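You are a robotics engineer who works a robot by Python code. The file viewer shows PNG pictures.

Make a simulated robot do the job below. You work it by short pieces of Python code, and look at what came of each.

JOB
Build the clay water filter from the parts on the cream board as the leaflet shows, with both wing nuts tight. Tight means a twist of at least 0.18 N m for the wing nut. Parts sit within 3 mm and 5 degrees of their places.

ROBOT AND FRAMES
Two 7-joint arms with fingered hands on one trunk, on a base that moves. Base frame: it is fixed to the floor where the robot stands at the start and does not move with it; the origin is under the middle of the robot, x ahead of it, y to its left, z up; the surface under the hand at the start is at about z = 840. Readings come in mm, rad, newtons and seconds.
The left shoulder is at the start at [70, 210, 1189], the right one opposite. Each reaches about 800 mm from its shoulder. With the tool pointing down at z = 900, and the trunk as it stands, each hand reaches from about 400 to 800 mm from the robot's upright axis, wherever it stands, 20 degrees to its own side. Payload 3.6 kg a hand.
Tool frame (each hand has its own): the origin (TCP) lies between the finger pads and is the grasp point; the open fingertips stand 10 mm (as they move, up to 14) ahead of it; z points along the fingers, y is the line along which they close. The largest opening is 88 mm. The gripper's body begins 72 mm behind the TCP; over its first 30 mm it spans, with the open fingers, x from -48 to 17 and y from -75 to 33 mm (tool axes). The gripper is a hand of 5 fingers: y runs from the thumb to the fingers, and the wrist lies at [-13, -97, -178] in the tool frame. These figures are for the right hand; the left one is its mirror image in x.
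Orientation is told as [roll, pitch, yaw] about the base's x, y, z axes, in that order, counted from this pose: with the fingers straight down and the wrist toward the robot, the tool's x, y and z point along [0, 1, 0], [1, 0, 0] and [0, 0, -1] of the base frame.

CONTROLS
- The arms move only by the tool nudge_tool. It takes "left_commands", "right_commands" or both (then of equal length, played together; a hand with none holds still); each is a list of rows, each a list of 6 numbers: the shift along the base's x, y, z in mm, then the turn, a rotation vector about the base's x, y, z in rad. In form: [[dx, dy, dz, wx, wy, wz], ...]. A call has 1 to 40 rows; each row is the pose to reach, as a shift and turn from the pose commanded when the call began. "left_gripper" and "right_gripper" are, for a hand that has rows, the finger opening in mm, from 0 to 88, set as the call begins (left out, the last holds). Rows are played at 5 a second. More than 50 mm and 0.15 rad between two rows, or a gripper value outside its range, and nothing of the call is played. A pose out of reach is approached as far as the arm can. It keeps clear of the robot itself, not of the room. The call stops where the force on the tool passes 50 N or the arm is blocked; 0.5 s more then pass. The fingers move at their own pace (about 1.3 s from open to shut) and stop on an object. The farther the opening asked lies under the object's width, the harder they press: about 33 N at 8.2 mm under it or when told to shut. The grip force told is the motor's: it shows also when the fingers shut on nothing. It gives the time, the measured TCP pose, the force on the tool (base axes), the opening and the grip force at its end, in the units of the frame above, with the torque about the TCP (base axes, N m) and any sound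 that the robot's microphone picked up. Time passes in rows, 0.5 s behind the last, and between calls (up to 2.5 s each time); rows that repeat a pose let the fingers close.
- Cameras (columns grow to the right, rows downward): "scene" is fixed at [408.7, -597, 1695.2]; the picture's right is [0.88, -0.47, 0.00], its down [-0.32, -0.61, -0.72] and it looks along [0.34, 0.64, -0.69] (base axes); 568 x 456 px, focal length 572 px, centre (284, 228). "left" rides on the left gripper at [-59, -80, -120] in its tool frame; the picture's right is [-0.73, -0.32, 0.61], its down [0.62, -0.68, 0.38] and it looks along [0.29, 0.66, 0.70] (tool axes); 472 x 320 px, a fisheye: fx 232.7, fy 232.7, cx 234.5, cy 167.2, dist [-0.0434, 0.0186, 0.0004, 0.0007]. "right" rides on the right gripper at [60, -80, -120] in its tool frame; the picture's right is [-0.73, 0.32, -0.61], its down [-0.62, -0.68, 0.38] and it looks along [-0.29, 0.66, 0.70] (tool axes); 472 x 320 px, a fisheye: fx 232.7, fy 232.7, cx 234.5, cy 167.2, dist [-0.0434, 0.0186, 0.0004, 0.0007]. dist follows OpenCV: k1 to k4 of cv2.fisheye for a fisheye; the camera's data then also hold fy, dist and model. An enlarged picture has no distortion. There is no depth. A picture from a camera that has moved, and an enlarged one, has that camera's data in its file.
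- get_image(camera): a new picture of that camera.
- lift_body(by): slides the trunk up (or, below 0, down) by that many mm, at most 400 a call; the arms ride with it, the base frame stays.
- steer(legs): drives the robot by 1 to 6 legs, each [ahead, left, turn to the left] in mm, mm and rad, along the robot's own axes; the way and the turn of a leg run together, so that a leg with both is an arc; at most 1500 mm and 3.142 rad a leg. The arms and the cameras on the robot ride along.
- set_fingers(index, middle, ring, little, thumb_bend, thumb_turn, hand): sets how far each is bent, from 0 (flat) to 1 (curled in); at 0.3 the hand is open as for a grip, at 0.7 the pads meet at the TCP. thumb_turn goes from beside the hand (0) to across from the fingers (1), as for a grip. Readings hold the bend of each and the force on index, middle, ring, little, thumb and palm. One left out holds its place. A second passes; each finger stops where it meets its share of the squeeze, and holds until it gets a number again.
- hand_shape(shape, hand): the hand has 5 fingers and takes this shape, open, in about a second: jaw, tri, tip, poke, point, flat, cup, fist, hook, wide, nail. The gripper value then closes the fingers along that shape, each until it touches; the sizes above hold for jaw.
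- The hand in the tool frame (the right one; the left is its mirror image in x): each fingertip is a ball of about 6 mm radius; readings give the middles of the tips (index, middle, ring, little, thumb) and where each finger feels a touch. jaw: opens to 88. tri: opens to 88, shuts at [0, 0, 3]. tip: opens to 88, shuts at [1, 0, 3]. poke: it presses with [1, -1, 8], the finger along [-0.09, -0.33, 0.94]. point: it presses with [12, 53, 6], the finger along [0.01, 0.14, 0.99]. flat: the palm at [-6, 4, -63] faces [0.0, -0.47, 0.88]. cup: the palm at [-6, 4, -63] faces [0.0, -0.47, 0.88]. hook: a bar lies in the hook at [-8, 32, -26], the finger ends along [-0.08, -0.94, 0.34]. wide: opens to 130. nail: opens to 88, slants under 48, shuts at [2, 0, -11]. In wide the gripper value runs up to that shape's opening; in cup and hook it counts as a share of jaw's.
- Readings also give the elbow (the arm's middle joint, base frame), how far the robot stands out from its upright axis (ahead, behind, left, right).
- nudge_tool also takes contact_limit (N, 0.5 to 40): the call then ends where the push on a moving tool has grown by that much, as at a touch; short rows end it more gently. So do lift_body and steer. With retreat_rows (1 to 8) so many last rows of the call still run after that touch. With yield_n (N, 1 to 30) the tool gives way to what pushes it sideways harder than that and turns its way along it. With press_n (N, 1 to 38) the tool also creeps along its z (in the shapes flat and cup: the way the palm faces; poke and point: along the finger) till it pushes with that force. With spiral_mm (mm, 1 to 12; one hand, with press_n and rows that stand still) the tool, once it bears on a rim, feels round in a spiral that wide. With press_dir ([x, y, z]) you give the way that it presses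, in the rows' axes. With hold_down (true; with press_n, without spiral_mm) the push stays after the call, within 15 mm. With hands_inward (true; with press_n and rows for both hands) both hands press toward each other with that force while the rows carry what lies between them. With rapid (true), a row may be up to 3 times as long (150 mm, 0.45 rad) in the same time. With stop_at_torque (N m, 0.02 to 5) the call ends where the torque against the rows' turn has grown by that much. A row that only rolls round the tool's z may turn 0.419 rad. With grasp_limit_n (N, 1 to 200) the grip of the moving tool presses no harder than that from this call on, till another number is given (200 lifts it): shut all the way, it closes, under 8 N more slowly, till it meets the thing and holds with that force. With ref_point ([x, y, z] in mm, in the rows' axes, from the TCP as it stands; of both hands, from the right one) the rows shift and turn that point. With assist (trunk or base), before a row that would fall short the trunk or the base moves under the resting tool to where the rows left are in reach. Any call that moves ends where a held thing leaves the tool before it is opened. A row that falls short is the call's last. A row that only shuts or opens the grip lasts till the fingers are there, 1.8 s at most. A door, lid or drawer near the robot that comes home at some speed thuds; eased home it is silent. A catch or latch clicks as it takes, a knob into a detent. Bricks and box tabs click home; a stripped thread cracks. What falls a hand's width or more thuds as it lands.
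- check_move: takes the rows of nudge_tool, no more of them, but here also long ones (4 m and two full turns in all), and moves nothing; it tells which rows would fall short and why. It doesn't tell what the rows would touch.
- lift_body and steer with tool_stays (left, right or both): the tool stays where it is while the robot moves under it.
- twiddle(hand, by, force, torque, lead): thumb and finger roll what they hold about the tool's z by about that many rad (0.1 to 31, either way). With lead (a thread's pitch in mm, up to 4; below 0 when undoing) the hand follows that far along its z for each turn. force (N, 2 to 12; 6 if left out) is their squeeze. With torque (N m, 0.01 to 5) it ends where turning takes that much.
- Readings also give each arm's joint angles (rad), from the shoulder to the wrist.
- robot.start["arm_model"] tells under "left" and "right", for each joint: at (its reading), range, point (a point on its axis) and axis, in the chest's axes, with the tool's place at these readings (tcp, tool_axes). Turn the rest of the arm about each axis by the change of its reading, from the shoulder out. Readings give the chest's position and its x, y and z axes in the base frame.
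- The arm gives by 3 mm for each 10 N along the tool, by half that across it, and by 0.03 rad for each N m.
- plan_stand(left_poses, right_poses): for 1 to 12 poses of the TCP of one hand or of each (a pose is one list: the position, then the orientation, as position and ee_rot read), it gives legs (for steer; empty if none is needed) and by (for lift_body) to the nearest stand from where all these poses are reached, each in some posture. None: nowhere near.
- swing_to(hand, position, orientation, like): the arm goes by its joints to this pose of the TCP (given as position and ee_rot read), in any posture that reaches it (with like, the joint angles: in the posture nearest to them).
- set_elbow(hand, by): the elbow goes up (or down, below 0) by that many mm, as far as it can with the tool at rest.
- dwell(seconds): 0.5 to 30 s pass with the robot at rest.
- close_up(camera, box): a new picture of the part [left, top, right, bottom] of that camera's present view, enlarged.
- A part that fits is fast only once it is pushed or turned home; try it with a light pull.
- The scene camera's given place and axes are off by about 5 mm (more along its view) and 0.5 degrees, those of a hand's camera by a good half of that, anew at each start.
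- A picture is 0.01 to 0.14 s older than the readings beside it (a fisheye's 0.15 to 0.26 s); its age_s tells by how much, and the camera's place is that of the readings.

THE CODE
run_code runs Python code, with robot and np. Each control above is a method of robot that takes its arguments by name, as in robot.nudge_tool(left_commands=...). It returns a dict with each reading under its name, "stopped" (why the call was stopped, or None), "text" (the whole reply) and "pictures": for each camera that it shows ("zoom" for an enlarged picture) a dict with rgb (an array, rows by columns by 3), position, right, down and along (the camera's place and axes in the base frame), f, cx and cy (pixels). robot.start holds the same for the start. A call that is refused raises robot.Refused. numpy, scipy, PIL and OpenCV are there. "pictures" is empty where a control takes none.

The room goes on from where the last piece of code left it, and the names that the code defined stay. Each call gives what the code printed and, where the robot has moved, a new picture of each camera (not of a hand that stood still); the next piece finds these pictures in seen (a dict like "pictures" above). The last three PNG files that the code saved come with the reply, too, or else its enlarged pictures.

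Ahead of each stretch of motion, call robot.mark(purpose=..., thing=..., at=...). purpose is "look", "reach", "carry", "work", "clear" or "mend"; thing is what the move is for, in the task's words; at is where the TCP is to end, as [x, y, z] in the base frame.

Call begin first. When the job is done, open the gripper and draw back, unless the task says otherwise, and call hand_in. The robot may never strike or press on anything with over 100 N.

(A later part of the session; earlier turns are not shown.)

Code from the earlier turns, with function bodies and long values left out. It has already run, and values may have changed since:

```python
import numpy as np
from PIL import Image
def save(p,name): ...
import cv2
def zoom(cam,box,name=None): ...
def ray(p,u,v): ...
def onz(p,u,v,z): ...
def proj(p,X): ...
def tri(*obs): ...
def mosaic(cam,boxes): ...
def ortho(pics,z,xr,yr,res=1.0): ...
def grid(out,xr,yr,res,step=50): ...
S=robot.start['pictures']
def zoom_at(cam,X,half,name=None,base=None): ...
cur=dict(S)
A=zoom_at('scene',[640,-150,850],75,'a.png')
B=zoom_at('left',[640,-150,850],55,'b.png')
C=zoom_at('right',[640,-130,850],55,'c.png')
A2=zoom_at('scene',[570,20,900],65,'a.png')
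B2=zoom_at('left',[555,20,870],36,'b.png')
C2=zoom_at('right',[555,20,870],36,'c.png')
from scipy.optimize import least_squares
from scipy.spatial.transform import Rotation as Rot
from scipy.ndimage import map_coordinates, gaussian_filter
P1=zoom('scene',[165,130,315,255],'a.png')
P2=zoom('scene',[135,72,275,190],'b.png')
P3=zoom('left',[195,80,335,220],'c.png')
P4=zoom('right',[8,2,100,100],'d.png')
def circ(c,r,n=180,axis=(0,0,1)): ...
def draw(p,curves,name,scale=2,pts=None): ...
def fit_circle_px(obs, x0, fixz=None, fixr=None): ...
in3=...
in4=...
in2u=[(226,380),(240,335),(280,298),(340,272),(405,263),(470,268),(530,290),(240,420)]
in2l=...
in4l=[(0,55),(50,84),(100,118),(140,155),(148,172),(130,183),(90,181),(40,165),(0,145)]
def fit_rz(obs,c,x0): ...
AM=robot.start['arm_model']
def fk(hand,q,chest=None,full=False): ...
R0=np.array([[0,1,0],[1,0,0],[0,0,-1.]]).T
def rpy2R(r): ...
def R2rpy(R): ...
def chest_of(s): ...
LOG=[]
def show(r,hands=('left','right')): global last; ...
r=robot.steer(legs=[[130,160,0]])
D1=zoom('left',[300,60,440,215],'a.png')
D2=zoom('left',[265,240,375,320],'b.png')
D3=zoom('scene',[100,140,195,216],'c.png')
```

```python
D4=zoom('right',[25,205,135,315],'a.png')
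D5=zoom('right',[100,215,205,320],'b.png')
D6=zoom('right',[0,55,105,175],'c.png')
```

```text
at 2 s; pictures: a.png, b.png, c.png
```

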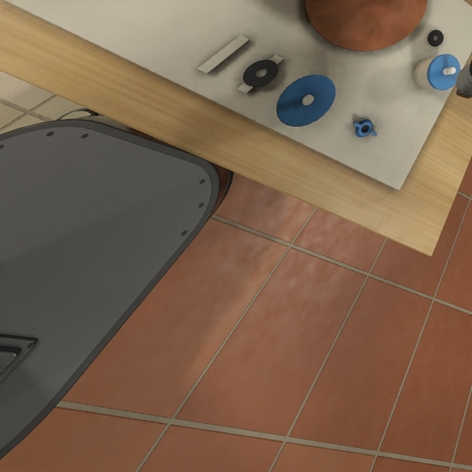

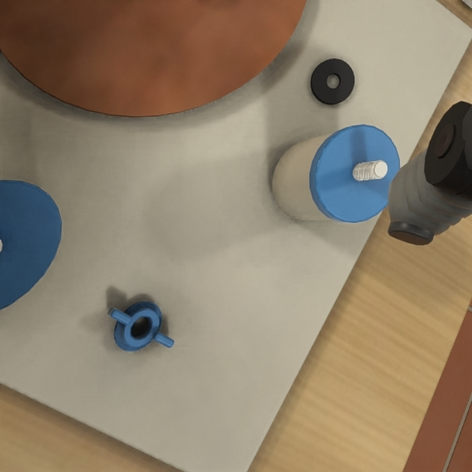

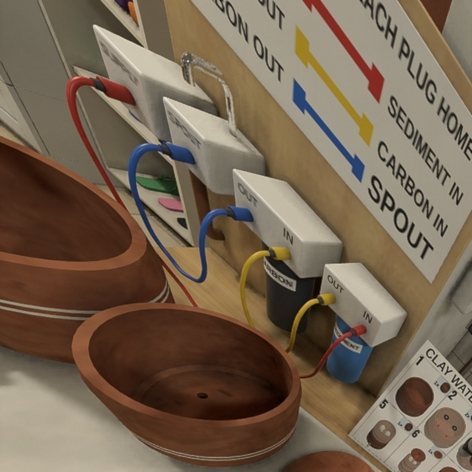

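```python
for p in (A,A2,P1,P2,D3): p['cam']='scene'
for p in (B,B2,P3,D1,D2): p['cam']='left'
for p in (C,C2,P4,D4,D5,D6): p['cam']='right'
CAL={'scene':np.zeros(6),'left':np.zeros(6),'right':np.zeros(6)}
def cor(p,cal=None):
    c=(cal or CAL)[p['cam']]
    R=np.stack([p['right'],p['down'],p['along']],1).astype(float)
    U,_,Vt=np.linalg.svd(R); R=U@Vt
    q=dict(p); q['position']=np.array(p['position'])+R@c[:3]
    R=R@Rot.from_rotvec(c[3:]/1000).as_matrix()
    q['right'],q['down'],q['along']=R[:,0],R[:,1],R[:,2]
    return q
_zoom=zoom
def zoom(cam,box,name=None):
    r=robot.close_up(camera=cam,box=box); z=r['pictures']['zoom']; z['cam']=cam
    if name: save(z,name)
    return z
PTS={
 'nut1':[(A,114,261),(B,335,417),(C,189,335),(D5,141,327)],
 'stemR':[(A,337,125),(B,298,273),(C,406,197),(D5,381,169)],
 'washR':[(A,420,177),(B,208,361),(D5,332.5,81)],
 'stemL':[(A2,279,214),(B,262,415),(C,28,153),(C2,367,241),(D4,307.5,100)],
 'washL':[(B2,197.5,266),(C2,274,247),(D4,261,73)],
 'nut2':[(D2,326,297),(D3,212.5,355)],
 'tap':[(D2,95,207),(D3,311,100),(P2,79,326)],
 'holeL':[(D1,129,330),(D6,202,395.5)],
 'barA1':[(B2,26,299),(C2,236,168),(A2,270,167),(D4,243,35)],
 'barA2':[(B2,112,388),(C2,135,212),(D4,196,68)],
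}
def bundle_pts(PTS):
    names=list(PTS); X0=[tri(*[(cor(p),u,v) for p,u,v in PTS[n]])[0] for n in names]
    def res(x):
        cal={'scene':x[:6],'left':x[6:12],'right':x[12:18]}; out=[]
        for i,n in enumerate(names):
            X=x[18+3*i:21+3*i]
            for p,u,v in PTS[n]:
                o,d=ray(cor(p,cal),u,v); out+=list(np.cross(d,X-o)/0.6)
        out+=list(x[:6]/[4,4,7,7,7,7])+list(x[6:18]/np.tile([2,2,3,4,4,4],2))
        return np.array(out)
    s=least_squares(res,np.r_[CAL['scene'],CAL['left'],CAL['right'],np.ravel(X0)],loss='soft_l1')
    x=s.x
    return {'scene':x[:6],'left':x[6:12],'right':x[12:18]}
CAL=bundle_pts(PTS); print(CAL)
for n in PTS: print(n,tri(*[(cor(p),u,v) for p,u,v in PTS[n]]))
```

```text
{'scene': array([-1.66,  0.96,  3.32, -8.1 , -4.59, -0.71]), 'left': array([ 0.22, -0.59,  3.43,  1.34, -1.98,  0.66]), 'right': array([ 0.36,  0.05, -4.41, -0.61, -1.18,  0.51])}
nut1 (array([ 540.81, -135.23,  867.89]), [0.44, 0.28, 0.39, 0.28])
stemR (array([ 647.85, -180.8 ,  979.06]), [0.1, 0.2, 0.42, 0.52])
washR (array([ 712.9 , -161.11,  857.36]), [0.14, 0.37, 0.27])
stemL (array([546.05, -39.33, 979.39]), [0.2, 0.14, 0.2, 0.4, 0.59])
washL (array([548.55,  28.64, 868.34]), [0.19, 0.54, 0.6])
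nut2 (array([552.81, 378.1 , 870.56]), [0.1, 0.1])
tap (array([618.28, 438.51, 922.04]), [0.45, 0.34, 0.35])
holeL (array([724.45, 246.77, 895.84]), [0.06, 0.06])
barA1 (array([576.76,  81.92, 863.35]), [0.85, 0.42, 1.05, 1.37])
barA2 (array([527.33,  85.42, 863.23]), [0.5, 0.64, 1.09])
at 2 s; pictures: none, as the robot has not moved
```

```python
def snap(p,c,r,w=4,n=90,axis=(0,0,1),minstr=4,sign=0):
    q=cor(p); im=gaussian_filter(np.asarray(p['rgb']).astype(float),(0.8,0.8,0)); H,W=im.shape[:2]
    a=proj(q,circ(c,r,n,axis)); t=np.roll(a,-1,0)-np.roll(a,1,0); nr=np.stack([t[:,1],-t[:,0]],1); nr/=np.linalg.norm(nr,axis=1)[:,None]+1e-9
    b=proj(q,circ(c,r+0.5,n,axis))-a; nr*=np.sign((nr*b).sum(1))[:,None]
    s=np.arange(-w-1,w+1.01,0.25); out=[]
    for i in range(n):
        P=a[i]+np.outer(s,nr[i])
        if P.min()<1 or P[:,0].max()>W-2 or P[:,1].max()>H-2: continue
        pr=np.stack([map_coordinates(im[...,k],[P[:,1],P[:,0]],order=1) for k in range(3)],1)
        d=pr[4:]-pr[:-4]; g=np.linalg.norm(d,axis=1)
        if sign: g=g*(np.sign(d.sum(1))==sign)
        j=int(np.argmax(g))
        if g[j]<minstr or j<2 or j>len(g)-3: continue
        lo=max(j-4,0);hi=min(j+5,len(g)); ww=np.maximum(g[lo:hi]-0.6*g[j],0)
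        out.append(a[i]+nr[i]*((s[2:-2][lo:hi]*ww).sum()/ww.sum()))
    return np.array(out).reshape(-1,2)
def rays(p,P):
    P=np.asarray(P,float).reshape(-1,2)
    if p.get('model')=='fisheye':
        K=np.array([[p['f'],0,p['cx']],[0,p['fy'],p['cy']],[0,0,1.]])
        xy=cv2.fisheye.undistortPoints(P.reshape(-1,1,2),K,np.array(p['dist'],float).reshape(4,1))[:,0]
    else: xy=(P-[p['cx'],p['cy']])/p['f']
    d=np.outer(xy[:,0],p['right'])+np.outer(xy[:,1],p['down'])+p['along']
    return np.array(p['position'],float),d/np.linalg.norm(d,axis=1)[:,None]
def circ_res(q,P,c,r,axis=(0,0,1)):
    a=np.array(axis,float);a/=np.linalg.norm(a)
    o,d=rays(q,P); X=o+d*(((np.array(c)-o)@a)/(d@a))[:,None]
    v=X-c; rr=np.linalg.norm(v,axis=1); u=v/rr[:,None]; tg=np.cross(a,u); nn=np.cross(tg,d); nn/=np.linalg.norm(nn,axis=1)[:,None]
    return (rr-r)*np.abs((nn*u).sum(1))
def fitc(pics,x0,ws=(6,3,2),fix={},axis=(0,0,1),n=90,sign=0,minstr=4,ret=False):
    x=np.array(x0,float)
    for k,v in fix.items(): x[k]=v
    free=[i for i in range(4) if i not in fix]
    for w in ws:
        obs=[(cor(p),snap(p,x[:3],x[3],w,n,axis,minstr,sign)) for p in pics]; obs=[o for o in obs if len(o[1])]
        def res(y):
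            z=x.copy();z[free]=y
            return np.concatenate([circ_res(q,P,z[:3],z[3],axis) for q,P in obs])
        s=least_squares(res,x[free],loss='cauchy',f_scale=0.3); x[free]=s.x
    info=[(len(P),round(float(np.median(np.abs(circ_res(q,P,x[:3],x[3],axis)))),2)) for q,P in obs]
    return (x,info,obs) if ret else (x,info)
E1=zoom('scene',[175,130,300,230]); 
x,_=fit_circle_px([(cor(P3),in3),(cor(P4),in4),(cor(P2),in2u[:-1])],[724,206,1010,85]);print(x,_)
UP=fitc([P1,P2,P3,P4,D1,D6],x,sign=1);print('upper inner',UP)
print('upper outer',fitc([P1,P2,P3,P4,D1,D6],np.r_[UP[0][:3],95],ws=(4,2)))
x,_=fit_circle_px([(cor(P2),in2l),(cor(P4),in4l)],[740,420,1020,85],fixr=UP[0][3]);x[3]=UP[0][3];print(x,_)
E2=zoom('left',[185,140,335,295],'a.png')
LP=fitc([P2,P4,D6,E2],x,sign=1);print('lower inner',LP)
print('lower outer',fitc([P2,P4,D6,E2],np.r_[LP[0][:3],95],ws=(4,2)))
E3=zoom('left',[345,125,410,190],'b.png')
print('holeL',fitc([E3,D6],[724.5,246.8,895.8,6],ws=(4,2),n=30))
hr=onz(cor(D1),219.5,274,895.8);print(hr)
print('holeR',fitc([E3],[*hr,6],ws=(4,2),n=30,fix={2:895.8}))
print('washL',fitc([B2,C2,D4],[548.5,28.6,868,17],n=40),fitc([B2,C2,D4],[548.5,28.6,868,6],n=40,ws=(3,2)))
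print('washR',fitc([A,B,D5],[712.9,-161,857.4,17],n=40),fitc([A,B,D5],[712.9,-161,857.4,6],n=40,ws=(3,2)))
print('capR',fitc([A,B,C,D5],[647.8,-180.8,949,28]))
print('capL',fitc([A2,B,C,C2,B2,D4],[546,-39.3,949,28]))
draw(cor(E2),[circ(LP[0][:3],LP[0][3])],'a.png')
```

```text
[ 720.87  206.76 1016.42   84.88] 2.1462110742513323
upper inner (array([ 723.49,  209.24, 1014.62,   86.25]), [(90, 0.23), (59, 0.13), (49, 0.61), (90, 0.16), (90, 0.38), (90, 0.23)])
upper outer (array([ 723.48,  209.18, 1014.69,   95.38]), [(87, 0.2), (48, 0.14), (53, 0.63), (90, 0.19), (73, 0.42), (77, 0.29)])
[ 748.79  470.62 1000.73   86.25] 2.864053191771574
lower inner (array([ 736.74,  435.7 , 1023.  ,   82.55]), [(90, 0.18), (44, 0.06), (44, 0.24), (20, 0.61)])
lower outer (array([ 735.66,  432.02, 1025.3 ,   93.25]), [(88, 0.19), (43, 0.32), (41, 0.32), (47, 0.29)])
holeL (array([724.62, 247.1 , 895.79,   5.89]), [(30, 0.1), (30, 0.15)])
[719.85 172.15 895.8 ]
holeR (array([720.1 , 171.95, 895.8 ,   6.01]), [(30, 0.03)])
washL (array([549.07,  28.86, 866.83,  17.09]), [(40, 0.13), (31, 0.24), (38, 0.12)]) (array([549.07,  28.84, 866.54,   4.9 ]), [(40, 0.12), (40, 0.18), (40, 0.12)])
washR (array([ 713.04, -161.14,  856.46,   17.28]), [(40, 0.25), (40, 0.3), (40, 0.24)]) (array([ 713.02, -161.25,  856.38,    4.63]), [(40, 0.15), (40, 0.22), (38, 0.12)])
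capR (array([ 647.9 , -180.42,  948.79,   27.04]), [(85, 0.18), (83, 0.14), (85, 0.29), (77, 0.42)])
capL (array([545.7 , -38.94, 950.01,  27.04]), [(78, 0.26), (86, 0.61), (53, 0.1), (86, 0.12), (27, 0.25), (90, 0.06)])
at 2 s; pictures: b.png, a.png
```

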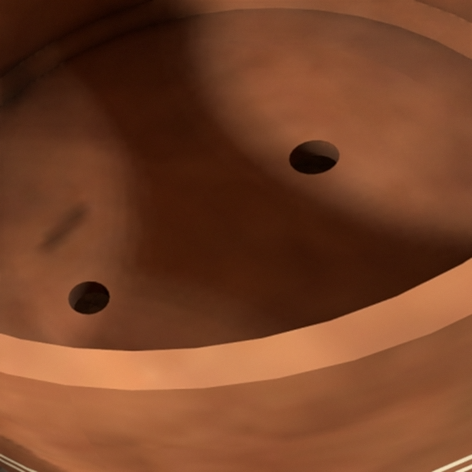

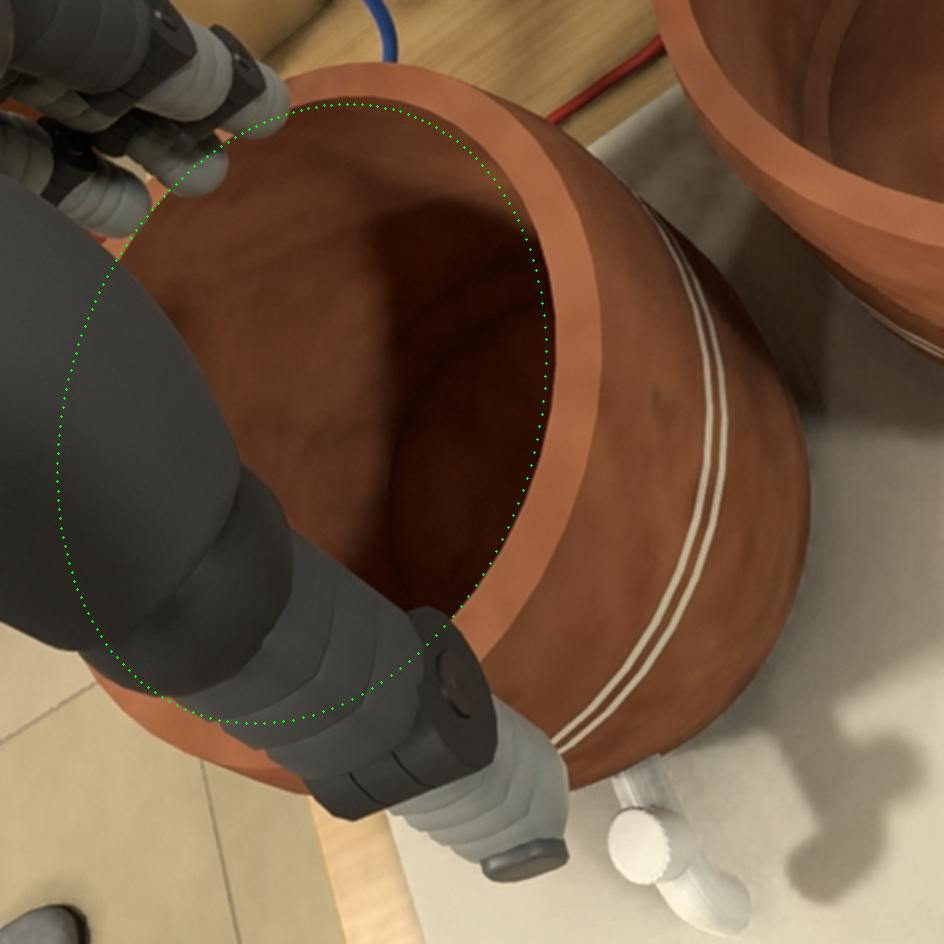

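```python
LP=fitc([P2,P4,D6,E2],[735.7,432,1025.3,83],ws=(8,4,2));print(LP)
F1=zoom_at('scene',[648,-181,915],50,'a.png',base=cor(dict(cur['scene'],cam='scene')))
F2=zoom_at('scene',[541,-135,862],38,'b.png',base=cor(dict(cur['scene'],cam='scene')))
F3=zoom_at('scene',[715,-18,880],56,'c.png',base=cor(dict(cur['scene'],cam='scene')))
F4=zoom('right',[65,150,160,250])
CIRC={'upi':([P1,P2,P3,P4,D1,D6,E1],UP[0]),'lpi':([P2,P4,D6,E2],LP[0]),
 'washL':([B2,C2,D4],[549.07,28.86,866.8,17.1]),'washR':([A,B,D5,F1],[713.04,-161.14,856.46,17.2]),
 'capR':([A,B,C,D5,F1],[647.9,-180.4,949,27]),'capL':([A2,B,C,C2,D4],[545.7,-38.9,950,27]),
 'holeL':([E3,D6],[724.6,247.1,895.8,6])}
def bundle(PTS,CIRC,w=2.5,extra=None):
    global CAL
    pn=list(PTS); X0=[tri(*[(cor(p),u,v) for p,u,v in PTS[n]])[0] for n in pn]
    cn=list(CIRC); obs={n:[(p,snap(p,np.array(CIRC[n][1][:3]),CIRC[n][1][3],w,40)) for p in CIRC[n][0]] for n in cn}
    k0=18+3*len(pn)
    def res(x):
        cal={'scene':x[:6],'left':x[6:12],'right':x[12:18]}; out=[];cache={}
        def cq(p):
            if id(p) not in cache: cache[id(p)]=cor(p,cal)
            return cache[id(p)]
        for i,n in enumerate(pn):
            X=x[18+3*i:21+3*i]
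            for p,u,v in PTS[n]:
                o,d=ray(cq(p),u,v); out.append(np.cross(d,X-o)/0.8)
        cc={}
        for i,n in enumerate(cn):
            c=x[k0+4*i:k0+4*i+4]; cc[n]=c
            for p,P in obs[n]:
                if len(P): out.append(circ_res(cq(p),P,c[:3],c[3])/1.0)
        if extra: out.append(np.array(extra(cc,{n:x[18+3*i:21+3*i] for i,n in enumerate(pn)})))
        out.append(x[:6]/[3,3,6,6,6,6]);out.append(x[6:18]/np.tile([1.5,1.5,3,3,3,3],2))
        return np.concatenate(out)
    s=least_squares(res,np.r_[CAL['scene'],CAL['left'],CAL['right'],np.ravel(X0),np.ravel([CIRC[n][1] for n in cn])],loss='soft_l1',f_scale=0.7,max_nfev=30)
    x=s.x; CAL={'scene':x[:6],'left':x[6:12],'right':x[12:18]}
    for i,n in enumerate(cn):
        c=x[k0+4*i:k0+4*i+4]; CIRC[n]=(CIRC[n][0],c)
        print(n,c,[round(float(np.median(np.abs(circ_res(cor(p),P,c[:3],c[3])))),2) for p,P in obs[n] if len(P)])
    for n in PTS: print(n,tri(*[(cor(p),u,v) for p,u,v in PTS[n]]))
    print(CAL)
ex=lambda c,p:[(c['capR'][2]-c['capL'][2])/0.2,(p['nut1'][2]-p['nut2'][2])/0.5]
bundle(PTS,CIRC,extra=ex)
print(F1['f'],F2['f'],F3['f'])
```

```text
(array([ 735.41,  431.9 , 1025.48,   82.1 ]), [(90, 0.22), (44, 0.34), (44, 0.28), (48, 0.34)])
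upi [ 724.96  208.6  1014.27   86.31] [0.07, 0.05, 0.31, 0.11, 0.17, 0.06, 0.04]
lpi [ 736.75  432.21 1024.35   82.33] [0.06, 0.06, 0.12, 0.2]
washL [551.03  27.98 866.06  17.12] [0.16, 0.22, 0.15]
washR [ 714.77 -161.67  857.99   17.23] [0.22, 0.36, 0.15, 0.22]
capR [ 649.49 -181.21  950.01   27.01] [0.15, 0.22, 0.33, 0.2, 0.12]
capL [547.51 -39.82 950.03  26.99] [0.16, 0.45, 0.13, 0.16, 0.09]
holeL [726.66 246.51 894.85   5.9 ] [0.12, 0.15]
nut1 (array([ 542.83, -136.12,  868.38]), [0.97, 0.38, 0.63, 0.38])
stemR (array([ 649.38, -181.44,  979.98]), [0.21, 0.31, 0.63, 0.37])
washR (array([ 714.64, -161.64,  859.01]), [0.33, 0.26, 0.19])
stemL (array([547.77, -40.15, 979.09]), [0.21, 0.09, 0.21, 0.39, 0.61])
washL (array([550.47,  27.77, 867.71]), [0.17, 0.52, 0.64])
nut2 (array([554.34, 377.53, 869.19]), [0.17, 0.17])
tap (array([619.64, 438.51, 920.42]), [0.62, 0.4, 0.4])
holeL (array([726.48, 246.18, 894.91]), [0.01, 0.01])
barA1 (array([578.78,  81.16, 862.75]), [0.9, 0.4, 0.91, 1.5])
barA2 (array([529.23,  84.65, 862.27]), [0.49, 0.58, 1.01])
{'scene': array([-2.  ,  2.43,  6.07, -6.3 , -3.  , -5.25]), 'left': array([-0.01, -0.01,  3.73,  4.52, -2.6 , -3.33]), 'right': array([ 0.72, -0.25, -3.46,  0.39,  0.87,  0.34])}
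2598.9 3419.6 2328.6
at 2 s; pictures: a.png, b.png, c.png
```

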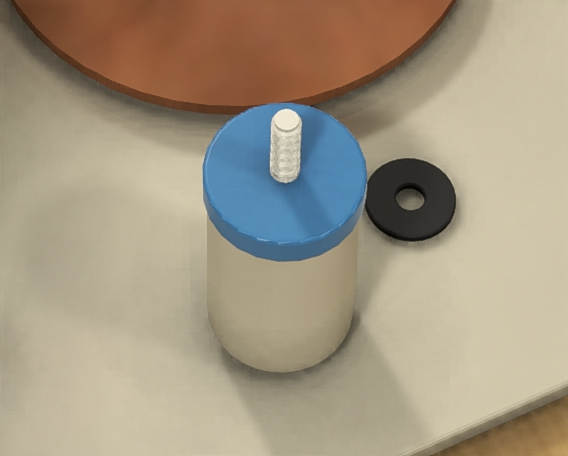

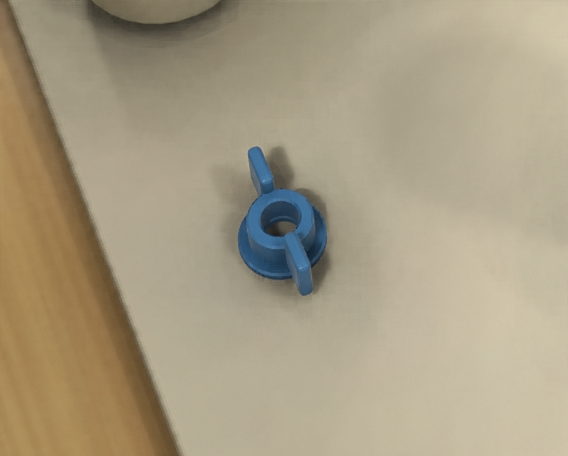

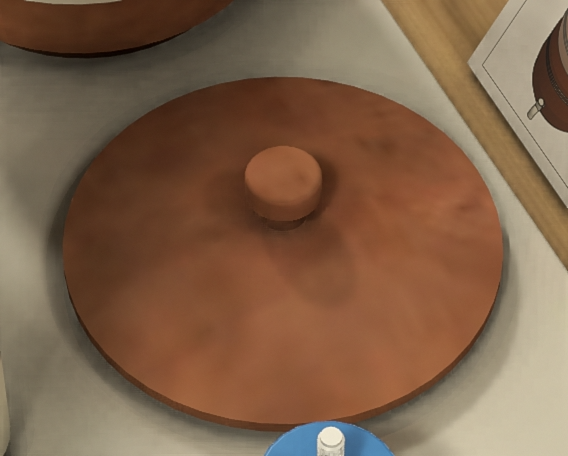

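```python
def pose(h,r=None):
    r=r or last
    return np.array(r[h+'_position'],float),rpy2R(r[h+'_ee_rot'])
def tool2w(h,P,r=None):
    p,R=pose(h,r); return np.atleast_2d(P)@R.T+p
def box(lo,hi,n=15):
    out=[]
    for ax in range(3):
        o=[i for i in range(3) if i!=ax]
        for a in (lo,hi):
            for b in (lo,hi):
                for t in np.linspace(0,1,n):
                    q=np.zeros(3);q[ax]=lo[ax]+t*(hi[ax]-lo[ax]);q[o[0]]=a[o[0]];q[o[1]]=b[o[1]];out.append(q)
    return np.array(out)
G1=zoom('scene',[100,10,330,200])
ax7=np.array([0,.6,.8]);wr=np.array([-12.6,-97,-178])
curves=[tool2w('right',box([-48,-75,-102],[17,33,-72])),tool2w('right',np.array(last['right_fingertips'])),tool2w('right',circ([60,-80,-120],8,20,(-.29,.66,.7))),
 tool2w('right',np.array([wr+t*ax7 for t in range(0,130,10)])),tool2w('right',circ(wr+70*ax7,40,60,ax7))]
draw(cor(G1),curves,'a.png')
H1=dict(S['scene'],cam='scene')
im=Image.fromarray(np.asarray(H1['rgb']).astype(np.uint8)).crop((0,0,170,170)).resize((850,850),Image.BICUBIC); im.save('b.png')
```

```text
at 2 s; pictures: a.png, b.png
```

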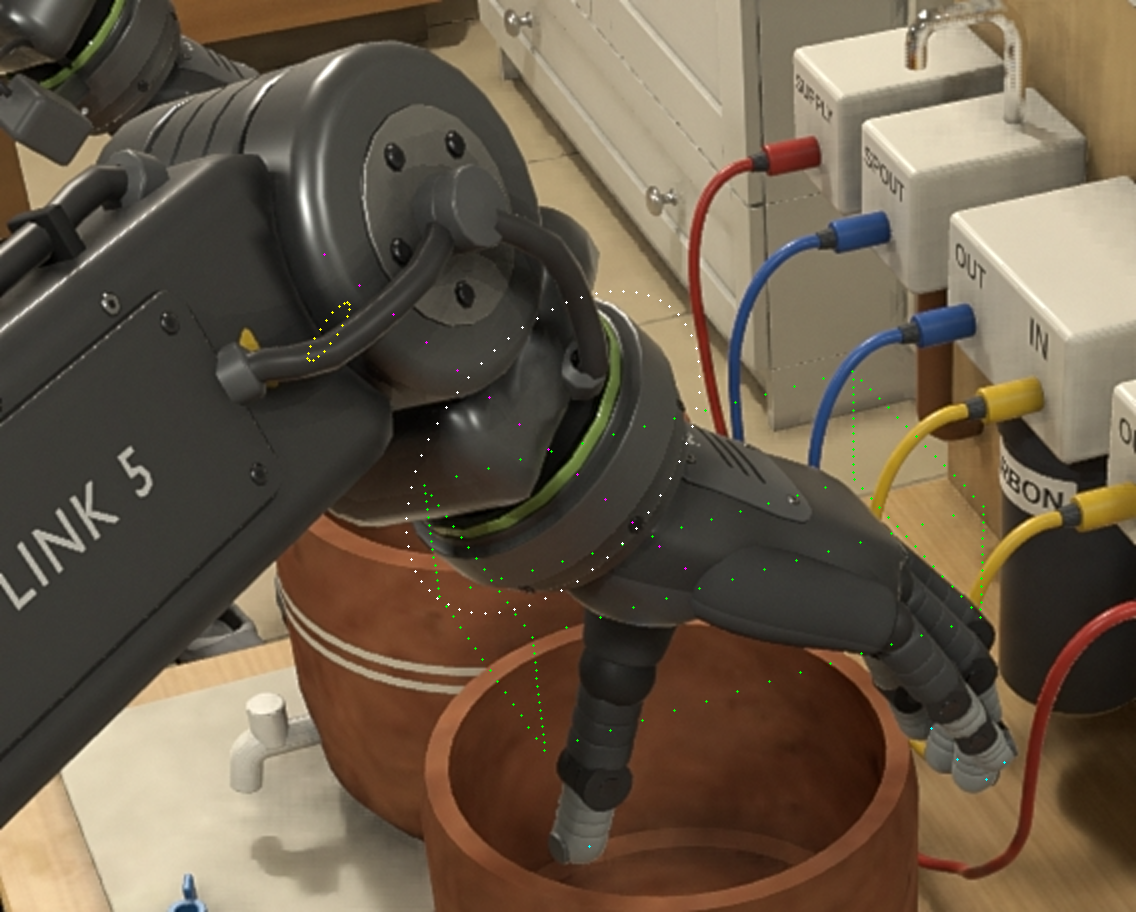

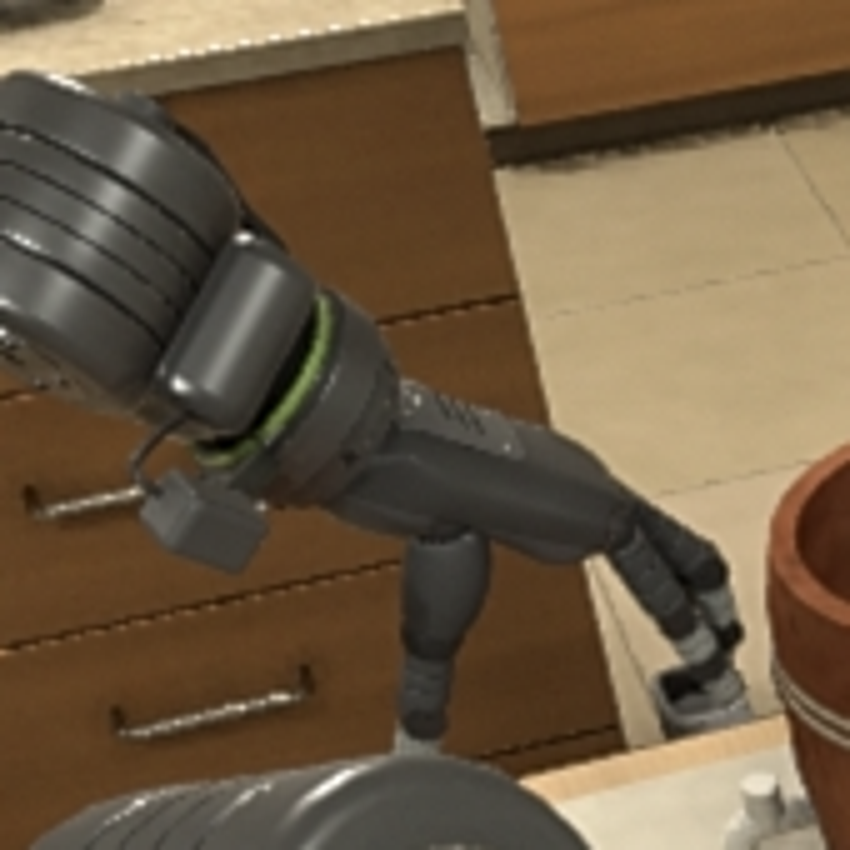

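```python
robot.mark(purpose='reach',thing='washers',at=[715,-162,858])
r=robot.hand_shape(shape='nail',hand='right'); show(r,['right']); print(r['right_fingertips'],r['right_bend'])
r=robot.hand_shape(shape='nail',hand='left'); show(r,['left']); print(r['left_fingertips'],r['left_bend'])
G2=zoom('scene',[170,70,330,200],'a.png')
G3=zoom('right',[170,90,340,300],'b.png')
```

```text
t 3.3 stopped: None
right pos [633.6, -91.5, 1245.7] rot [0.0, 0.003, -0.003] F [0.1, 0.0, -0.1] M [0.02, -0.04, 0.0] w 86.0 gf 0.0
   q [-0.328, 2.321, 0.709, 1.817, 1.892, -1.11, 0.749] ff [0.0, 0.1, 0.1, 0.0, 0.0, 0.1]
[[0.1, 47.8, 2.3], [-6.5, -3.2, -35.5], [-20.4, -6.7, -43.6], [-31.2, -8.0, -45.5], [0.6, -50.1, 1.3]] [0.31, 0.9, 0.92, 0.92, 0.33, 0.97]
t 4.2 stopped: None
left pos [646.1, 355.3, 1144.5] rot [0.001, 0.002, -0.002] F [0.0, 0.8, 0.2] M [0.02, -0.01, 0.01] w 85.8 gf 0.0
   q [1.979, 0.96, -1.614, 1.998, 1.344, -1.412, 1.061] ff [0.0, 0.1, 0.0, 0.1, 0.0, 0.0]
[[-0.5, 47.7, 2.6], [6.9, -3.0, -35.1], [21.7, -6.1, -41.1], [31.0, -7.4, -46.2], [-0.2, -50.8, 0.5]] [0.31, 0.9, 0.92, 0.92, 0.33, 0.97]
at 4 s; pictures: scene, a.png, b.png
```

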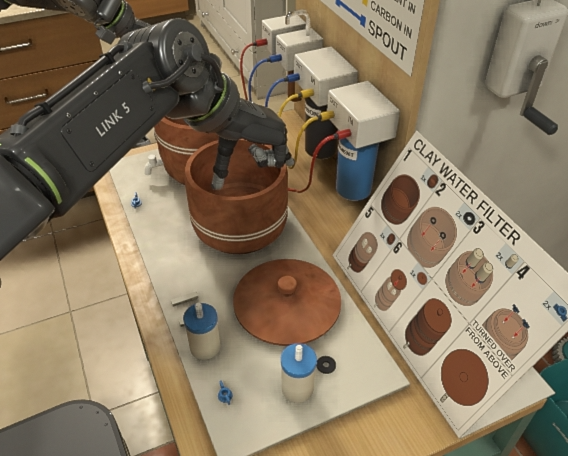

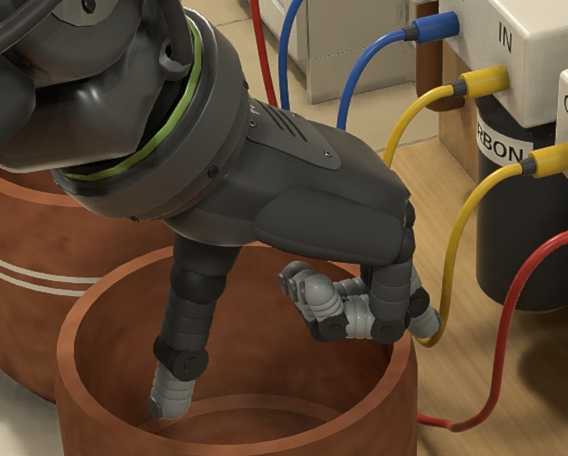

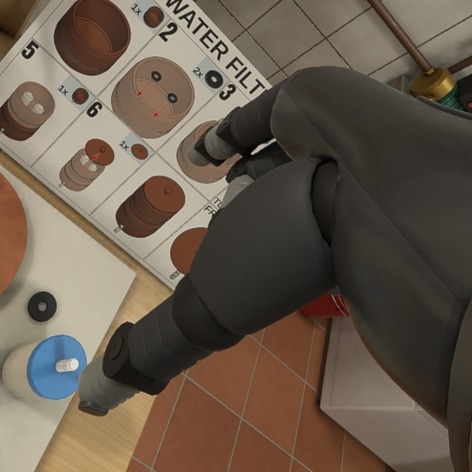

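```python
def on_tool_plane(p,u,v,h,ax,val,r=None):
    o,d=ray(cor(p),u,v); P,R=pose(h,r); o=R.T@(o-P); d=R.T@d
    return o+d*(val-o[ax])/d[ax]
for n,(u,v,xx) in dict(pMCP=(400,240,-42),pMCPtop=(405,195,-40),pPIP=(388,329,-42),pDIP=(331,327,-40),palm1=(260,215,-45),palm2=(330,255,-45),back=(350,130,-12),flangeb=(215,171,-47),thumbIP=(181,361,-8),thumbMP=(197,280,-8),iDIP=(420,303,-5)).items():
    print(n,on_tool_plane(G2,u,v,'right',0,xx))
rs=robot.start
for n,(u,v) in dict(c1=(140/5,510/5),c2=(235/5,573/5),c3=(268/5,520/5),c4=(178/5,468/5),c5=(160/5,545/5)).items():
    print(n,on_tool_plane(H1,u,v,'left',0,-62,rs))
```

```text
pMCP [-42.    14.31 -74.79]
pMCPtop [-40.    17.04 -89.51]
pPIP [-42.    10.05 -41.2 ]
pDIP [-40.    -9.38 -47.48]
palm1 [ -45.    -33.88 -101.15]
palm2 [-45.   -11.42 -79.4 ]
back [-12.    12.04 -98.46]
flangeb [ -47.    -47.84 -121.81]
thumbIP [ -8.   -49.49 -25.41]
thumbMP [ -8.   -41.54 -55.74]
iDIP [ -5.    41.53 -15.95]
c1 [ -62.   -104.14 -141.29]
c2 [ -62.    -86.8  -116.93]
c3 [ -62.    -74.62 -129.82]
c4 [ -62.    -91.92 -150.34]
c5 [ -62.   -102.36 -130.2 ]
at 4 s; pictures: none, as the robot has not moved
```

```python
def hand_sph(h,shape='nail',w=40):
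    s=[[64,-89,-130,21],[40,-75,-130,12],[-12.6,-97,-178,55],[*(wr+35*ax7),42]]
    for t in (60,78):
        for q in circ(wr+t*ax7,30,12,ax7): s.append([*q,8])
    for x in (-36,-15,6):
        s+= [[x,-32,-98,14],[x,-10,-88,14],[x,10,-78,14]]
    s+=[[0,-35,-70,14],[0,-w*0.1-34,-50,12],[0,-w*0.3-22,-25,10],[0,-w/2-6,0,7]]
    if shape=='nail':
        s+=[[7,25,-62,11],[5,22+w*0.2,-36,9],[3,10+w*0.4,-16,8],[0,w/2+6,0,7]]
        for x,dz in ((-9,6),(-24,3),(-40,-3)):
            s+=[[x,20,-60+dz,10],[x,17,-38+dz,9],[x,-5,-38+dz,9]]
    else:
        for x,dz in ((5,2),(-9,3),(-23,0),(-38,-14)):
            s+=[[x,25,-62+dz/2,11],[x,22+w*0.2,-36+dz,9],[x,10+w*0.4,-16+dz,8],[x,w/2+6,dz,7]]
    s=np.array(s,float)
    if h=='left': s[:,0]*=-1
    return s
ZB=855.
def seg_d(P,a,b):
    ab=b-a; t=np.clip(((P-a)@ab)/(ab@ab),0,1); return np.linalg.norm(P-a-np.outer(t,ab),axis=1)
def pot_d(X,c,kind='up',Rp=None):
    # c = rim centre; profile (r, height relative to rim)
    v=X-c
    if Rp is not None: v=v@Rp
    P=np.stack([np.hypot(v[:,0],v[:,1]),v[:,2]],1)
    prof=np.array([[91,-4],[93.5,-25],[93.5,-75],[88,-110],[76,-124],[0,-124]] if kind=='up' else [[88,-4],[95,-40],[97,-80],[85,-140],[72,-164],[0,-164]],float)
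    d=np.min([seg_d(P,prof[i],prof[i+1]) for i in range(len(prof)-1)],0)-5.5
    if kind=='up': d=np.minimum(d,seg_d(P,np.array([75,-124.]),np.array([75,-155.]))-6)
    return d
def cyl_d(X,c,r,z0,z1):
    a=np.hypot(X[:,0]-c[0],X[:,1]-c[1])-r; b=np.maximum(z0-X[:,2],X[:,2]-z1)
    return np.where((a>0)&(b>0),np.hypot(a,b),np.maximum(a,b))
OB={'upper':lambda X:pot_d(X,np.array([725,208.6,1014.3])),'lower':lambda X:pot_d(X,np.array([736.7,432.2,1024.4]),'low'),
 'candR':lambda X:np.minimum(cyl_d(X,(649.5,-181.2),27,855,950),cyl_d(X,(649.5,-181.2),5,855,980)),
 'candL':lambda X:np.minimum(cyl_d(X,(547.5,-39.8),27,855,950),cyl_d(X,(547.5,-39.8),5,855,980)),
 'lid':lambda X:np.minimum(cyl_d(X,(716,-19),99,855,885),cyl_d(X,(716,-19),16,855,916)),
 'tap':lambda X:cyl_d(X,(615,438),22,855,922),
 'back':lambda X:np.where(X[:,1]<60,(850+(X[:,2]-850)*0.2)-X[:,0],850-X[:,0])}
def clear(h,p,R,shape='nail',w=40,skip=(),obs=None,tips=True):
    s=hand_sph(h,shape,w)
    if not tips: s=s[s[:,2]<-8]
    X=s[:,:3]@R.T+p; out={}
    for n,f in (obs or OB).items():
        if n in skip: continue
        d=f(X)-s[:,3]; i=int(np.argmin(d)); out[n]=(round(float(d[i]),1),i)
    return out
def Ryt(yaw,ty=0,tx=0): # yaw about z, then tilt about tool y, tool x (deg)
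    return Rot.from_euler('z',yaw,degrees=True).as_matrix()@R0@Rot.from_euler('y',ty,degrees=True).as_matrix()@Rot.from_euler('x',tx,degrees=True).as_matrix()
holeL=np.array([726.7,246.5,895.]); holeR=np.array([722.3,171.0,895.])
print(fitc([E3],[*holeR,6],ws=(6,2),n=30,fix={2:894.85}))
print('right hand at left hole')
for ty in (-15,-10,-5,0,5,10,15,20):
    print(ty,[(yaw,clear('right',holeL+[0,0,4],Ryt(yaw,ty),tips=False,w=44)['upper']) for yaw in (30,45,60,75,90,105,120)])
print('right hand at washer R')
for ty in (0,10):
    print(ty,[(yaw,min((v[0],k) for k,v in clear('right',np.array([714.8,-161.7,860]),Ryt(yaw,ty),w=46).items())) for yaw in (-30,0,30,45,60,75,90,105,120,140)])
print('left hand at washer L')
for ty in (0,-10):
    print(ty,[(yaw,min((v[0],k) for k,v in clear('left',np.array([551,28,866]),Ryt(yaw,ty),w=46).items())) for yaw in (30,0,-30,-45,-60,-75,-90,-105,-120)])
```

```text
(array([722.22, 170.97, 894.85,   6.05]), [(30, 0.02)])
right hand at left hole
-15 [(30, (-10.9, 14)), (45, (-5.5, 3)), (60, (-8.8, 1)), (75, (-13.1, 1)), (90, (-11.1, 0)), (105, (-18.6, 0)), (120, (-23.5, 0))]
-10 [(30, (-5.0, 15)), (45, (-4.6, 1)), (60, (-7.6, 1)), (75, (-9.4, 0)), (90, (-17.3, 0)), (105, (-20.9, 0)), (120, (-19.4, 0))]
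-5 [(30, (-0.5, 1)), (45, (-2.7, 1)), (60, (-5.5, 0)), (75, (-12.0, 0)), (90, (-13.8, 0)), (105, (-11.4, 0)), (120, (-9.1, 0))]
0 [(30, (1.2, 1)), (45, (-1.0, 0)), (60, (-6.4, 0)), (75, (-7.7, 0)), (90, (-5.1, 0)), (105, (-1.6, 0)), (120, (-1.7, 49))]
5 [(30, (3.2, 0)), (45, (-1.4, 0)), (60, (-2.6, 0)), (75, (-0.2, 0)), (90, (3.4, 49)), (105, (-1.9, 49)), (120, (-5.8, 49))]
10 [(30, (1.5, 3)), (45, (1.4, 0)), (60, (3.4, 0)), (75, (4.9, 2)), (90, (0.2, 49)), (105, (-5.5, 49)), (120, (-11.5, 11))]
15 [(30, (-3.2, 3)), (45, (-1.3, 2)), (60, (-1.0, 2)), (75, (-2.6, 3)), (90, (-7.6, 3)), (105, (-12.8, 3)), (120, (-16.4, 3))]
20 [(30, (-10.3, 3)), (45, (-8.3, 2)), (60, (-9.2, 3)), (75, (-12.9, 3)), (90, (-17.6, 3)), (105, (-21.4, 3)), (120, (-21.9, 3))]
right hand at washer R
0 [(-30, (-6.0, 'candR')), (0, (-11.0, 'candR')), (30, (-8.3, 'candR')), (45, (-0.2, 'candR')), (60, (5.2, 'candR')), (75, (7.5, 'lid')), (90, (7.4, 'lid')), (105, (9.0, 'lid')), (120, (10.9, 'lid')), (140, (7.2, 'lid'))]
10 [(-30, (-13.7, 'candR')), (0, (-11.5, 'candR')), (30, (-2.1, 'candR')), (45, (7.0, 'candR')), (60, (11.7, 'lid')), (75, (8.4, 'lid')), (90, (7.3, 'lid')), (105, (8.6, 'lid')), (120, (4.2, 'lid')), (140, (-0.6, 'lid'))]
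left hand at washer L
0 [(30, (14.0, 'candL')), (0, (21.4, 'candL')), (-30, (15.8, 'candL')), (-45, (10.0, 'candL')), (-60, (5.0, 'candL')), (-75, (1.0, 'candL')), (-90, (0.6, 'candL')), (-105, (4.1, 'candL')), (-120, (4.0, 'candL'))]
-10 [(30, (23.5, 'candL')), (0, (35.6, 'candL')), (-30, (25.3, 'candL')), (-45, (17.7, 'candL')), (-60, (10.1, 'candL')), (-75, (4.1, 'candL')), (-90, (0.9, 'candL')), (-105, (0.9, 'upper')), (-120, (2.8, 'upper'))]
at 4 s; pictures: none, as the robot has not moved
```

```python
holeR=np.array([722.2,171.0,895.])
for tx in (-12,-8,-4,0,4):
    best=sorted([(clear('right',holeL+[0,0,4],Ryt(yaw,ty,tx),tips=False,w=42)['upper'],yaw,ty) for yaw in range(0,120,10) for ty in range(-4,18,2)],reverse=True)[:5]
    print(tx,best)
LIM={h:np.array(AM[h]['range']) for h in AM}
def ik(h,p,R,q0,chest=None,iters=80,margin=0.03,null=0.0):
    chest=chest or chest_of(last); q=np.array(q0,float); lo=LIM[h][:,0]+margin; hi=LIM[h][:,1]-margin; q=np.clip(q,lo,hi)
    mid=(lo+hi)/2
    for it in range(iters):
        P,Rt,pts,axs=fk(h,q,chest,True)
        e=np.r_[(p-P)/200,Rot.from_matrix(R@Rt.T).as_rotvec()]
        if np.linalg.norm(e)<1e-3 and (null==0 or it>25): break
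        J=np.r_[np.cross(axs,P-pts).T/200,axs.T]
        act=np.ones(7,bool)
        for _ in range(3):
            Ja=J*act; Ji=Ja.T@np.linalg.inv(Ja@Ja.T+1e-3*np.eye(6)); dq=Ji@e
            if null and it<25:
                g=-((q-mid)/(hi-lo)*2)**3; dq=dq+null*(np.eye(7)-Ji@Ja)@(g*act)
            bad=((q<=lo+1e-6)&(dq<0))|((q>=hi-1e-6)&(dq>0))
            if not (bad&act).any(): break
            act&=~bad
        n=np.abs(dq).max()
        if n>0.3: dq*=0.3/n
        q=np.clip(q+dq,lo,hi)
    P,Rt=fk(h,q,chest)
    return q,float(np.linalg.norm(p-P)),float(np.linalg.norm(Rot.from_matrix(R@Rt.T).as_rotvec()))
def interp(p0,Ra,way,step=35,astep=0.11):
    # way: list of (p,R) or (p,R,step); returns list of poses
    out=[];p=np.array(p0,float);R=Ra
    for wv in way:
        p1=np.array(wv[0],float);R1=wv[1];sp=wv[2] if len(wv)>2 else step
        rv=Rot.from_matrix(R1@R.T).as_rotvec()
        n=max(1,int(np.ceil(max(np.linalg.norm(p1-p)/sp,np.linalg.norm(rv)/astep))))
        for i in range(1,n+1): out.append((p+(p1-p)*i/n,Rot.from_rotvec(rv*i/n).as_matrix()@R))
        p,R=p1,R1
    return out
CMD={h:pose(h) for h in ('left','right')}
def rows_of(h,poses,base=None):
    p0,Ra=base or pose(h)
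    return [[*map(float,p-p0),*map(float,Rot.from_matrix(R@Ra.T).as_rotvec())] for p,R in poses]
def chk(**hp):
    kw={h+'_commands':rows_of(h,ps) for h,ps in hp.items()}
    r=robot.check_move(**kw); print(r['text']); return r
r=chk(right=[(np.array([715,-162,1000.]),Ryt(70,0)),(np.array([715,-162,860.]),Ryt(70,0)),(np.array([715,-162,1050.]),Ryt(70,0)),(holeL+[0,0,160],Ryt(70,8,-6)),(holeL+[0,0,4],Ryt(70,8,-6))])
r=chk(left=[(np.array([551,28,1050.]),Ryt(-20,0)),(np.array([551,28,866.]),Ryt(-20,0)),(np.array([551,28,1050.]),Ryt(-20,0)),(holeR+[0,0,160],Ryt(-75,-8,-6)),(holeR+[0,0,4],Ryt(-75,-8,-6))])
```

```text
-12 [((-17.2, 2), 90, -4), ((-17.2, 2), 80, -4), ((-17.4, 2), 90, -2), ((-17.4, 2), 80, -2), ((-17.7, 2), 80, 0)]
-8 [((-8.7, 0), 70, -4), ((-8.9, 2), 60, 0), ((-9.4, 1), 60, -2), ((-9.8, 0), 60, 2), ((-11.3, 0), 60, 4)]
-4 [((-3.3, 0), 80, 8), ((-3.6, 3), 40, 2), ((-3.7, 3), 40, 4), ((-3.7, 0), 50, 0), ((-3.8, 0), 90, 6)]
0 [((5.8, 49), 80, 8), ((5.2, 2), 70, 10), ((4.5, 2), 80, 10), ((3.6, 3), 30, 4), ((3.4, 0), 60, 10)]
4 [((9.6, 42), 50, 12), ((9.5, 41), 60, 12), ((9.5, 2), 50, 14), ((9.5, 0), 40, 12), ((9.4, 2), 60, 14)]
right hand would fall short: row 2, 3, 4, 5 (row 2: joint 1, 5 at its end (1 is at the shoulder); short by 117.0 mm and 0.0 rad; another posture of the arm reaches the last pose; with assist the robot looks for a place from which the rows are in reach)
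right fingertips at the last pose, as now bent (base frame): [[744.0, 292.0, 903.0], [736.0, 236.0, 938.0], [748.0, 228.0, 942.0], [757.0, 223.0, 946.0], [709.0, 201.0, 894.0]]
every row is in reach
left fingertips at the last pose, as now bent (base frame): [[735.0, 125.0, 904.0], [731.0, 181.0, 935.0], [746.0, 188.0, 938.0], [754.0, 192.0, 941.0], [708.0, 219.0, 894.0]]
at 4 s; pictures: scene
```

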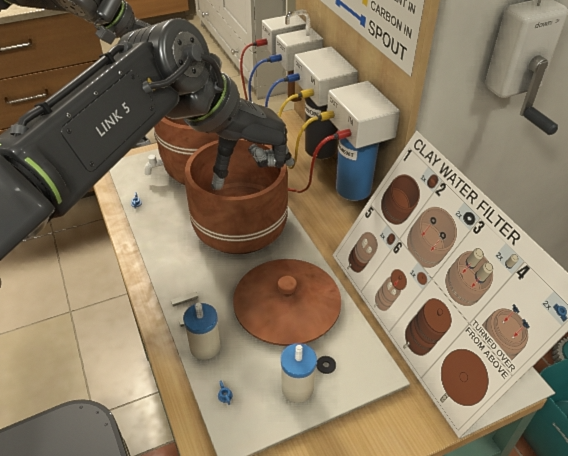

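```python
for tx in (4,6,8,10):
    best=sorted([(clear('right',holeL+[0,0,4],Ryt(yaw,ty,tx),tips=False,w=42)['upper'],yaw,ty) for yaw in range(0,100,10) for ty in range(-4,20,2)],reverse=True)[:6]
    print(tx,best)
rng=np.random.default_rng(0)
def sols(h,p,R,n=30,chest=None):
    out=[]
    for i in range(n):
        q,ep,er=ik(h,p,R,rng.uniform(LIM[h][:,0],LIM[h][:,1]),chest,null=0.15)
        if ep<1 and er<0.01 and not any(np.abs(q-o).max()<0.5 for o in out): out.append(q)
    return out
def track(h,q,poses,chest=None,verbose=True):
    worst=(0,0)
    Q=[]
    for p,R in poses:
        q,ep,er=ik(h,p,R,q,chest,null=0.05); Q.append(q); worst=max(worst,(ep+er*200,len(Q)))
    return np.array(Q),worst
Rx=lambda a:Rot.from_euler('x',a,degrees=True).as_matrix()
Ry=lambda a:Rot.from_euler('y',a,degrees=True).as_matrix()
Rz=lambda a:Rot.from_euler('z',a,degrees=True).as_matrix()
seq=[(np.array([715,-162,860.]),Ryt(70,0)),(np.array([715,-162,1050.]),Ryt(60,0)),(holeL+[0,0,160],Ryt(50,12,4)),(holeL+[0,0,4],Ryt(50,12,4)),(holeL+[0,0,160],Ryt(50,12,4)),(np.array([547,-40,1030.]),Ryt(0)),(np.array([547,-40,930.]),Ryt(0)),(np.array([547,-40,1050.]),Ryt(0)),(np.array([540,120,1120.]),Rx(90)@R0)]
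p1=np.array([715,-162,1020.])
for q in sols('right',p1,Ryt(70,0)):
    Q,w=track('right',q,interp(p1,Ryt(70,0),seq,step=80,astep=0.3)); print(q,fk('right',q,chest_of(last),True)[2][3],w,'\n     min',Q.min(0),'max',Q.max(0))
```

```text
4 [((9.6, 42), 50, 12), ((9.5, 41), 60, 12), ((9.5, 2), 50, 14), ((9.5, 0), 40, 12), ((9.4, 2), 60, 14), ((9.2, 41), 60, 10)]
6 [((8.6, 42), 50, 16), ((8.6, 42), 50, 14), ((8.6, 42), 50, 12), ((8.6, 42), 50, 10), ((8.6, 42), 50, 8), ((8.6, 42), 40, 16)]
8 [((7.7, 42), 50, 16), ((7.7, 42), 50, 14), ((7.7, 42), 50, 12), ((7.7, 42), 50, 10), ((7.7, 42), 40, 16), ((7.7, 42), 40, 14)]
10 [((6.7, 42), 50, 18), ((6.7, 42), 50, 16), ((6.7, 42), 50, 14), ((6.7, 42), 50, 12), ((6.7, 42), 50, 10), ((6.7, 42), 40, 18)]
[ 2.06  0.09  2.51  1.12 -1.95 -1.38 -2.13] [ 477.95  -95.36 1311.53] (359.7300138803842, 28) 
     min [ 1.31 -0.37  2.31  0.06 -2.5  -1.38 -2.28] max [ 2.16  0.05  2.54  1.39 -0.76 -1.09 -0.11]
[-1.03  2.42  0.49  1.12 -0.15  1.04  1.62] [ 416.2  -243.19 1289.64] (221.75669687640922, 13) 
     min [-1.12  1.88 -0.14  1.14 -0.95 -0.93  1.07] max [-0.3   2.54  1.04  2.48  1.18  0.92  2.97]
[ 1.4   0.92 -1.24  1.12  1.96 -1.38 -1.07] [ 403.54 -277.92 1164.67] (0.0010985985975624007, 20) 
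     min [ 0.44  0.07 -1.72  0.92  0.53 -1.38 -1.31] max [ 1.86  1.35 -0.66  2.47  1.93 -0.34  2.13]
[2.06 0.09 2.51 1.12 1.19 1.38 1.01] [ 477.96  -95.49 1311.44] (393.73184744205105, 30) 
     min [ 1.3  -0.37  2.4   0.06  0.68  1.09  0.87] max [2.19 0.09 2.54 1.39 1.98 1.38 2.97]
[ 1.76  0.92 -1.89  1.12 -0.8   1.19  1.94] [ 402.66 -278.05 1220.26] (200.0085528953016, 24) 
     min [ 0.53  0.01 -2.54  0.92 -1.11 -0.61  1.68] max [ 2.38  1.35 -0.77  2.47  1.12  1.2   2.97]
[ 1.4   0.92 -1.23  1.12 -1.19  1.38  2.07] [ 403.79 -277.55 1163.36] (200.00855289532166, 24) 
     min [ 0.53  0.01 -2.54  0.92 -1.12 -0.61  1.68] max [ 2.38  1.35 -0.77  2.47  1.12  1.22  2.97]
[-1.12  2.32  0.73  1.12  2.74 -1.07 -1.39] [ 409.37 -260.12 1267.48] (226.66851138879088, 13) 
     min [-1.12  1.88  0.41  1.2  -0.02 -1.   -1.5 ] max [-0.47  2.54  1.12  2.48  2.83 -0.24  2.97]
at 4 s; pictures: none, as the robot has not moved
```

```python
pS=np.array([700,-165,1060.]);RS=Ryt(65,0)
qS,_,_=ik('right',pS,RS,[1.55,0.92,-1.4,1.3,1.96,-1.3,-1.07],null=0.05);print(qS,_)
q0=np.array(last['right_joint angles'])
for t in np.linspace(0,1,11):
    P,Rt,pts,_=fk('right',q0+t*(qS-q0),chest_of(last),True); print(round(t,1),P,np.degrees(R2rpy(Rt)),pts[3],pts[5])
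```

```text
[ 1.53  1.01 -1.34  1.26  2.   -1.34 -0.92] 3.3017450183943487e-07
0.0 [ 631.72  -89.17 1248.4 ] [ 0.12 -0.14 -0.24] [ 290.82 -260.86 1393.78] [ 534.37 -101.73 1425.89]
0.1 [ 620.2  -180.71 1261.33] [ 1.02 -1.72 -4.55] [ 250.07 -290.86 1373.79] [ 517.11 -188.32 1435.83]
0.2 [ 600.24 -255.89 1252.62] [ 3.49 -1.95 -6.56] [ 219.09 -316.   1342.43] [ 495.4  -267.4  1425.86]
0.3 [ 582.48 -309.15 1224.46] [ 6.86 -1.42 -5.76] [ 201.03 -335.48 1303.52] [ 478.4  -332.55 1396.96]
0.4 [ 574.55 -337.73 1183.63] [10.45 -0.88 -1.94] [ 197.64 -348.72 1261.79] [ 473.57 -378.93 1354.63]
0.5 [ 579.67 -341.88 1139.08] [13.51 -0.95  4.77] [ 208.92 -355.36 1222.34] [ 484.8  -403.73 1307.33]
0.6 [ 596.7  -324.7  1099.18] [15.23 -1.86 14.  ] [ 233.21 -355.32 1189.94] [ 511.68 -406.5  1264.15]
0.7 [ 621.59 -291.54 1069.81] [14.85 -3.25 25.25] [ 267.33 -348.76 1168.53] [ 550.07 -389.04 1232.64]
0.8 [ 649.4  -249.16 1053.65] [11.95 -4.21 38.  ] [ 307.05 -336.11 1160.71] [ 593.58 -355.03 1217.38]
0.9 [ 676.2  -204.76 1050.75] [ 6.72 -3.49 51.58] [ 347.61 -317.96 1167.53] [ 635.51 -309.52 1219.58]
1.0 [ 700. -165. 1060.] [-0. -0. 65.] [ 384.28 -295.08 1188.43] [ 670.41 -258.07 1237.76]
at 4 s; pictures: none, as the robot has not moved
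```

```python
robot.mark(purpose='reach',thing='washer',at=[715,-162,860])
r=robot.swing_to(hand='right',position=list(pS),orientation=list(R2rpy(RS)),like=list(map(float,qS))); show(r)
print(r['chest position'])
```

```text
t 8.0 stopped: None
left pos [646.1, 354.8, 1144.6] rot [0.001, 0.002, -0.002] F [-0.2, -0.4, 0.6] M [0.01, -0.02, 0.01] w 85.8 gf 0.1
   q [1.977, 0.962, -1.618, 2.004, 1.342, -1.41, 1.065] ff [0.1, 0.0, 0.0, 0.0, 0.0, 0.0]
right pos [699.5, -165.0, 1058.8] rot [0.004, 0.001, 1.13] F [0.2, 0.1, -0.7] M [-0.03, 0.02, 0.01] w 86.0 gf 0.2
   q [1.461, 1.014, -1.232, 1.278, 1.939, -1.374, -0.888] ff [0.0, 0.0, 0.0, 0.0, 0.0, 0.0]
[133.6, 159.4, 1190.5]
at 8 s; pictures: scene, right
```

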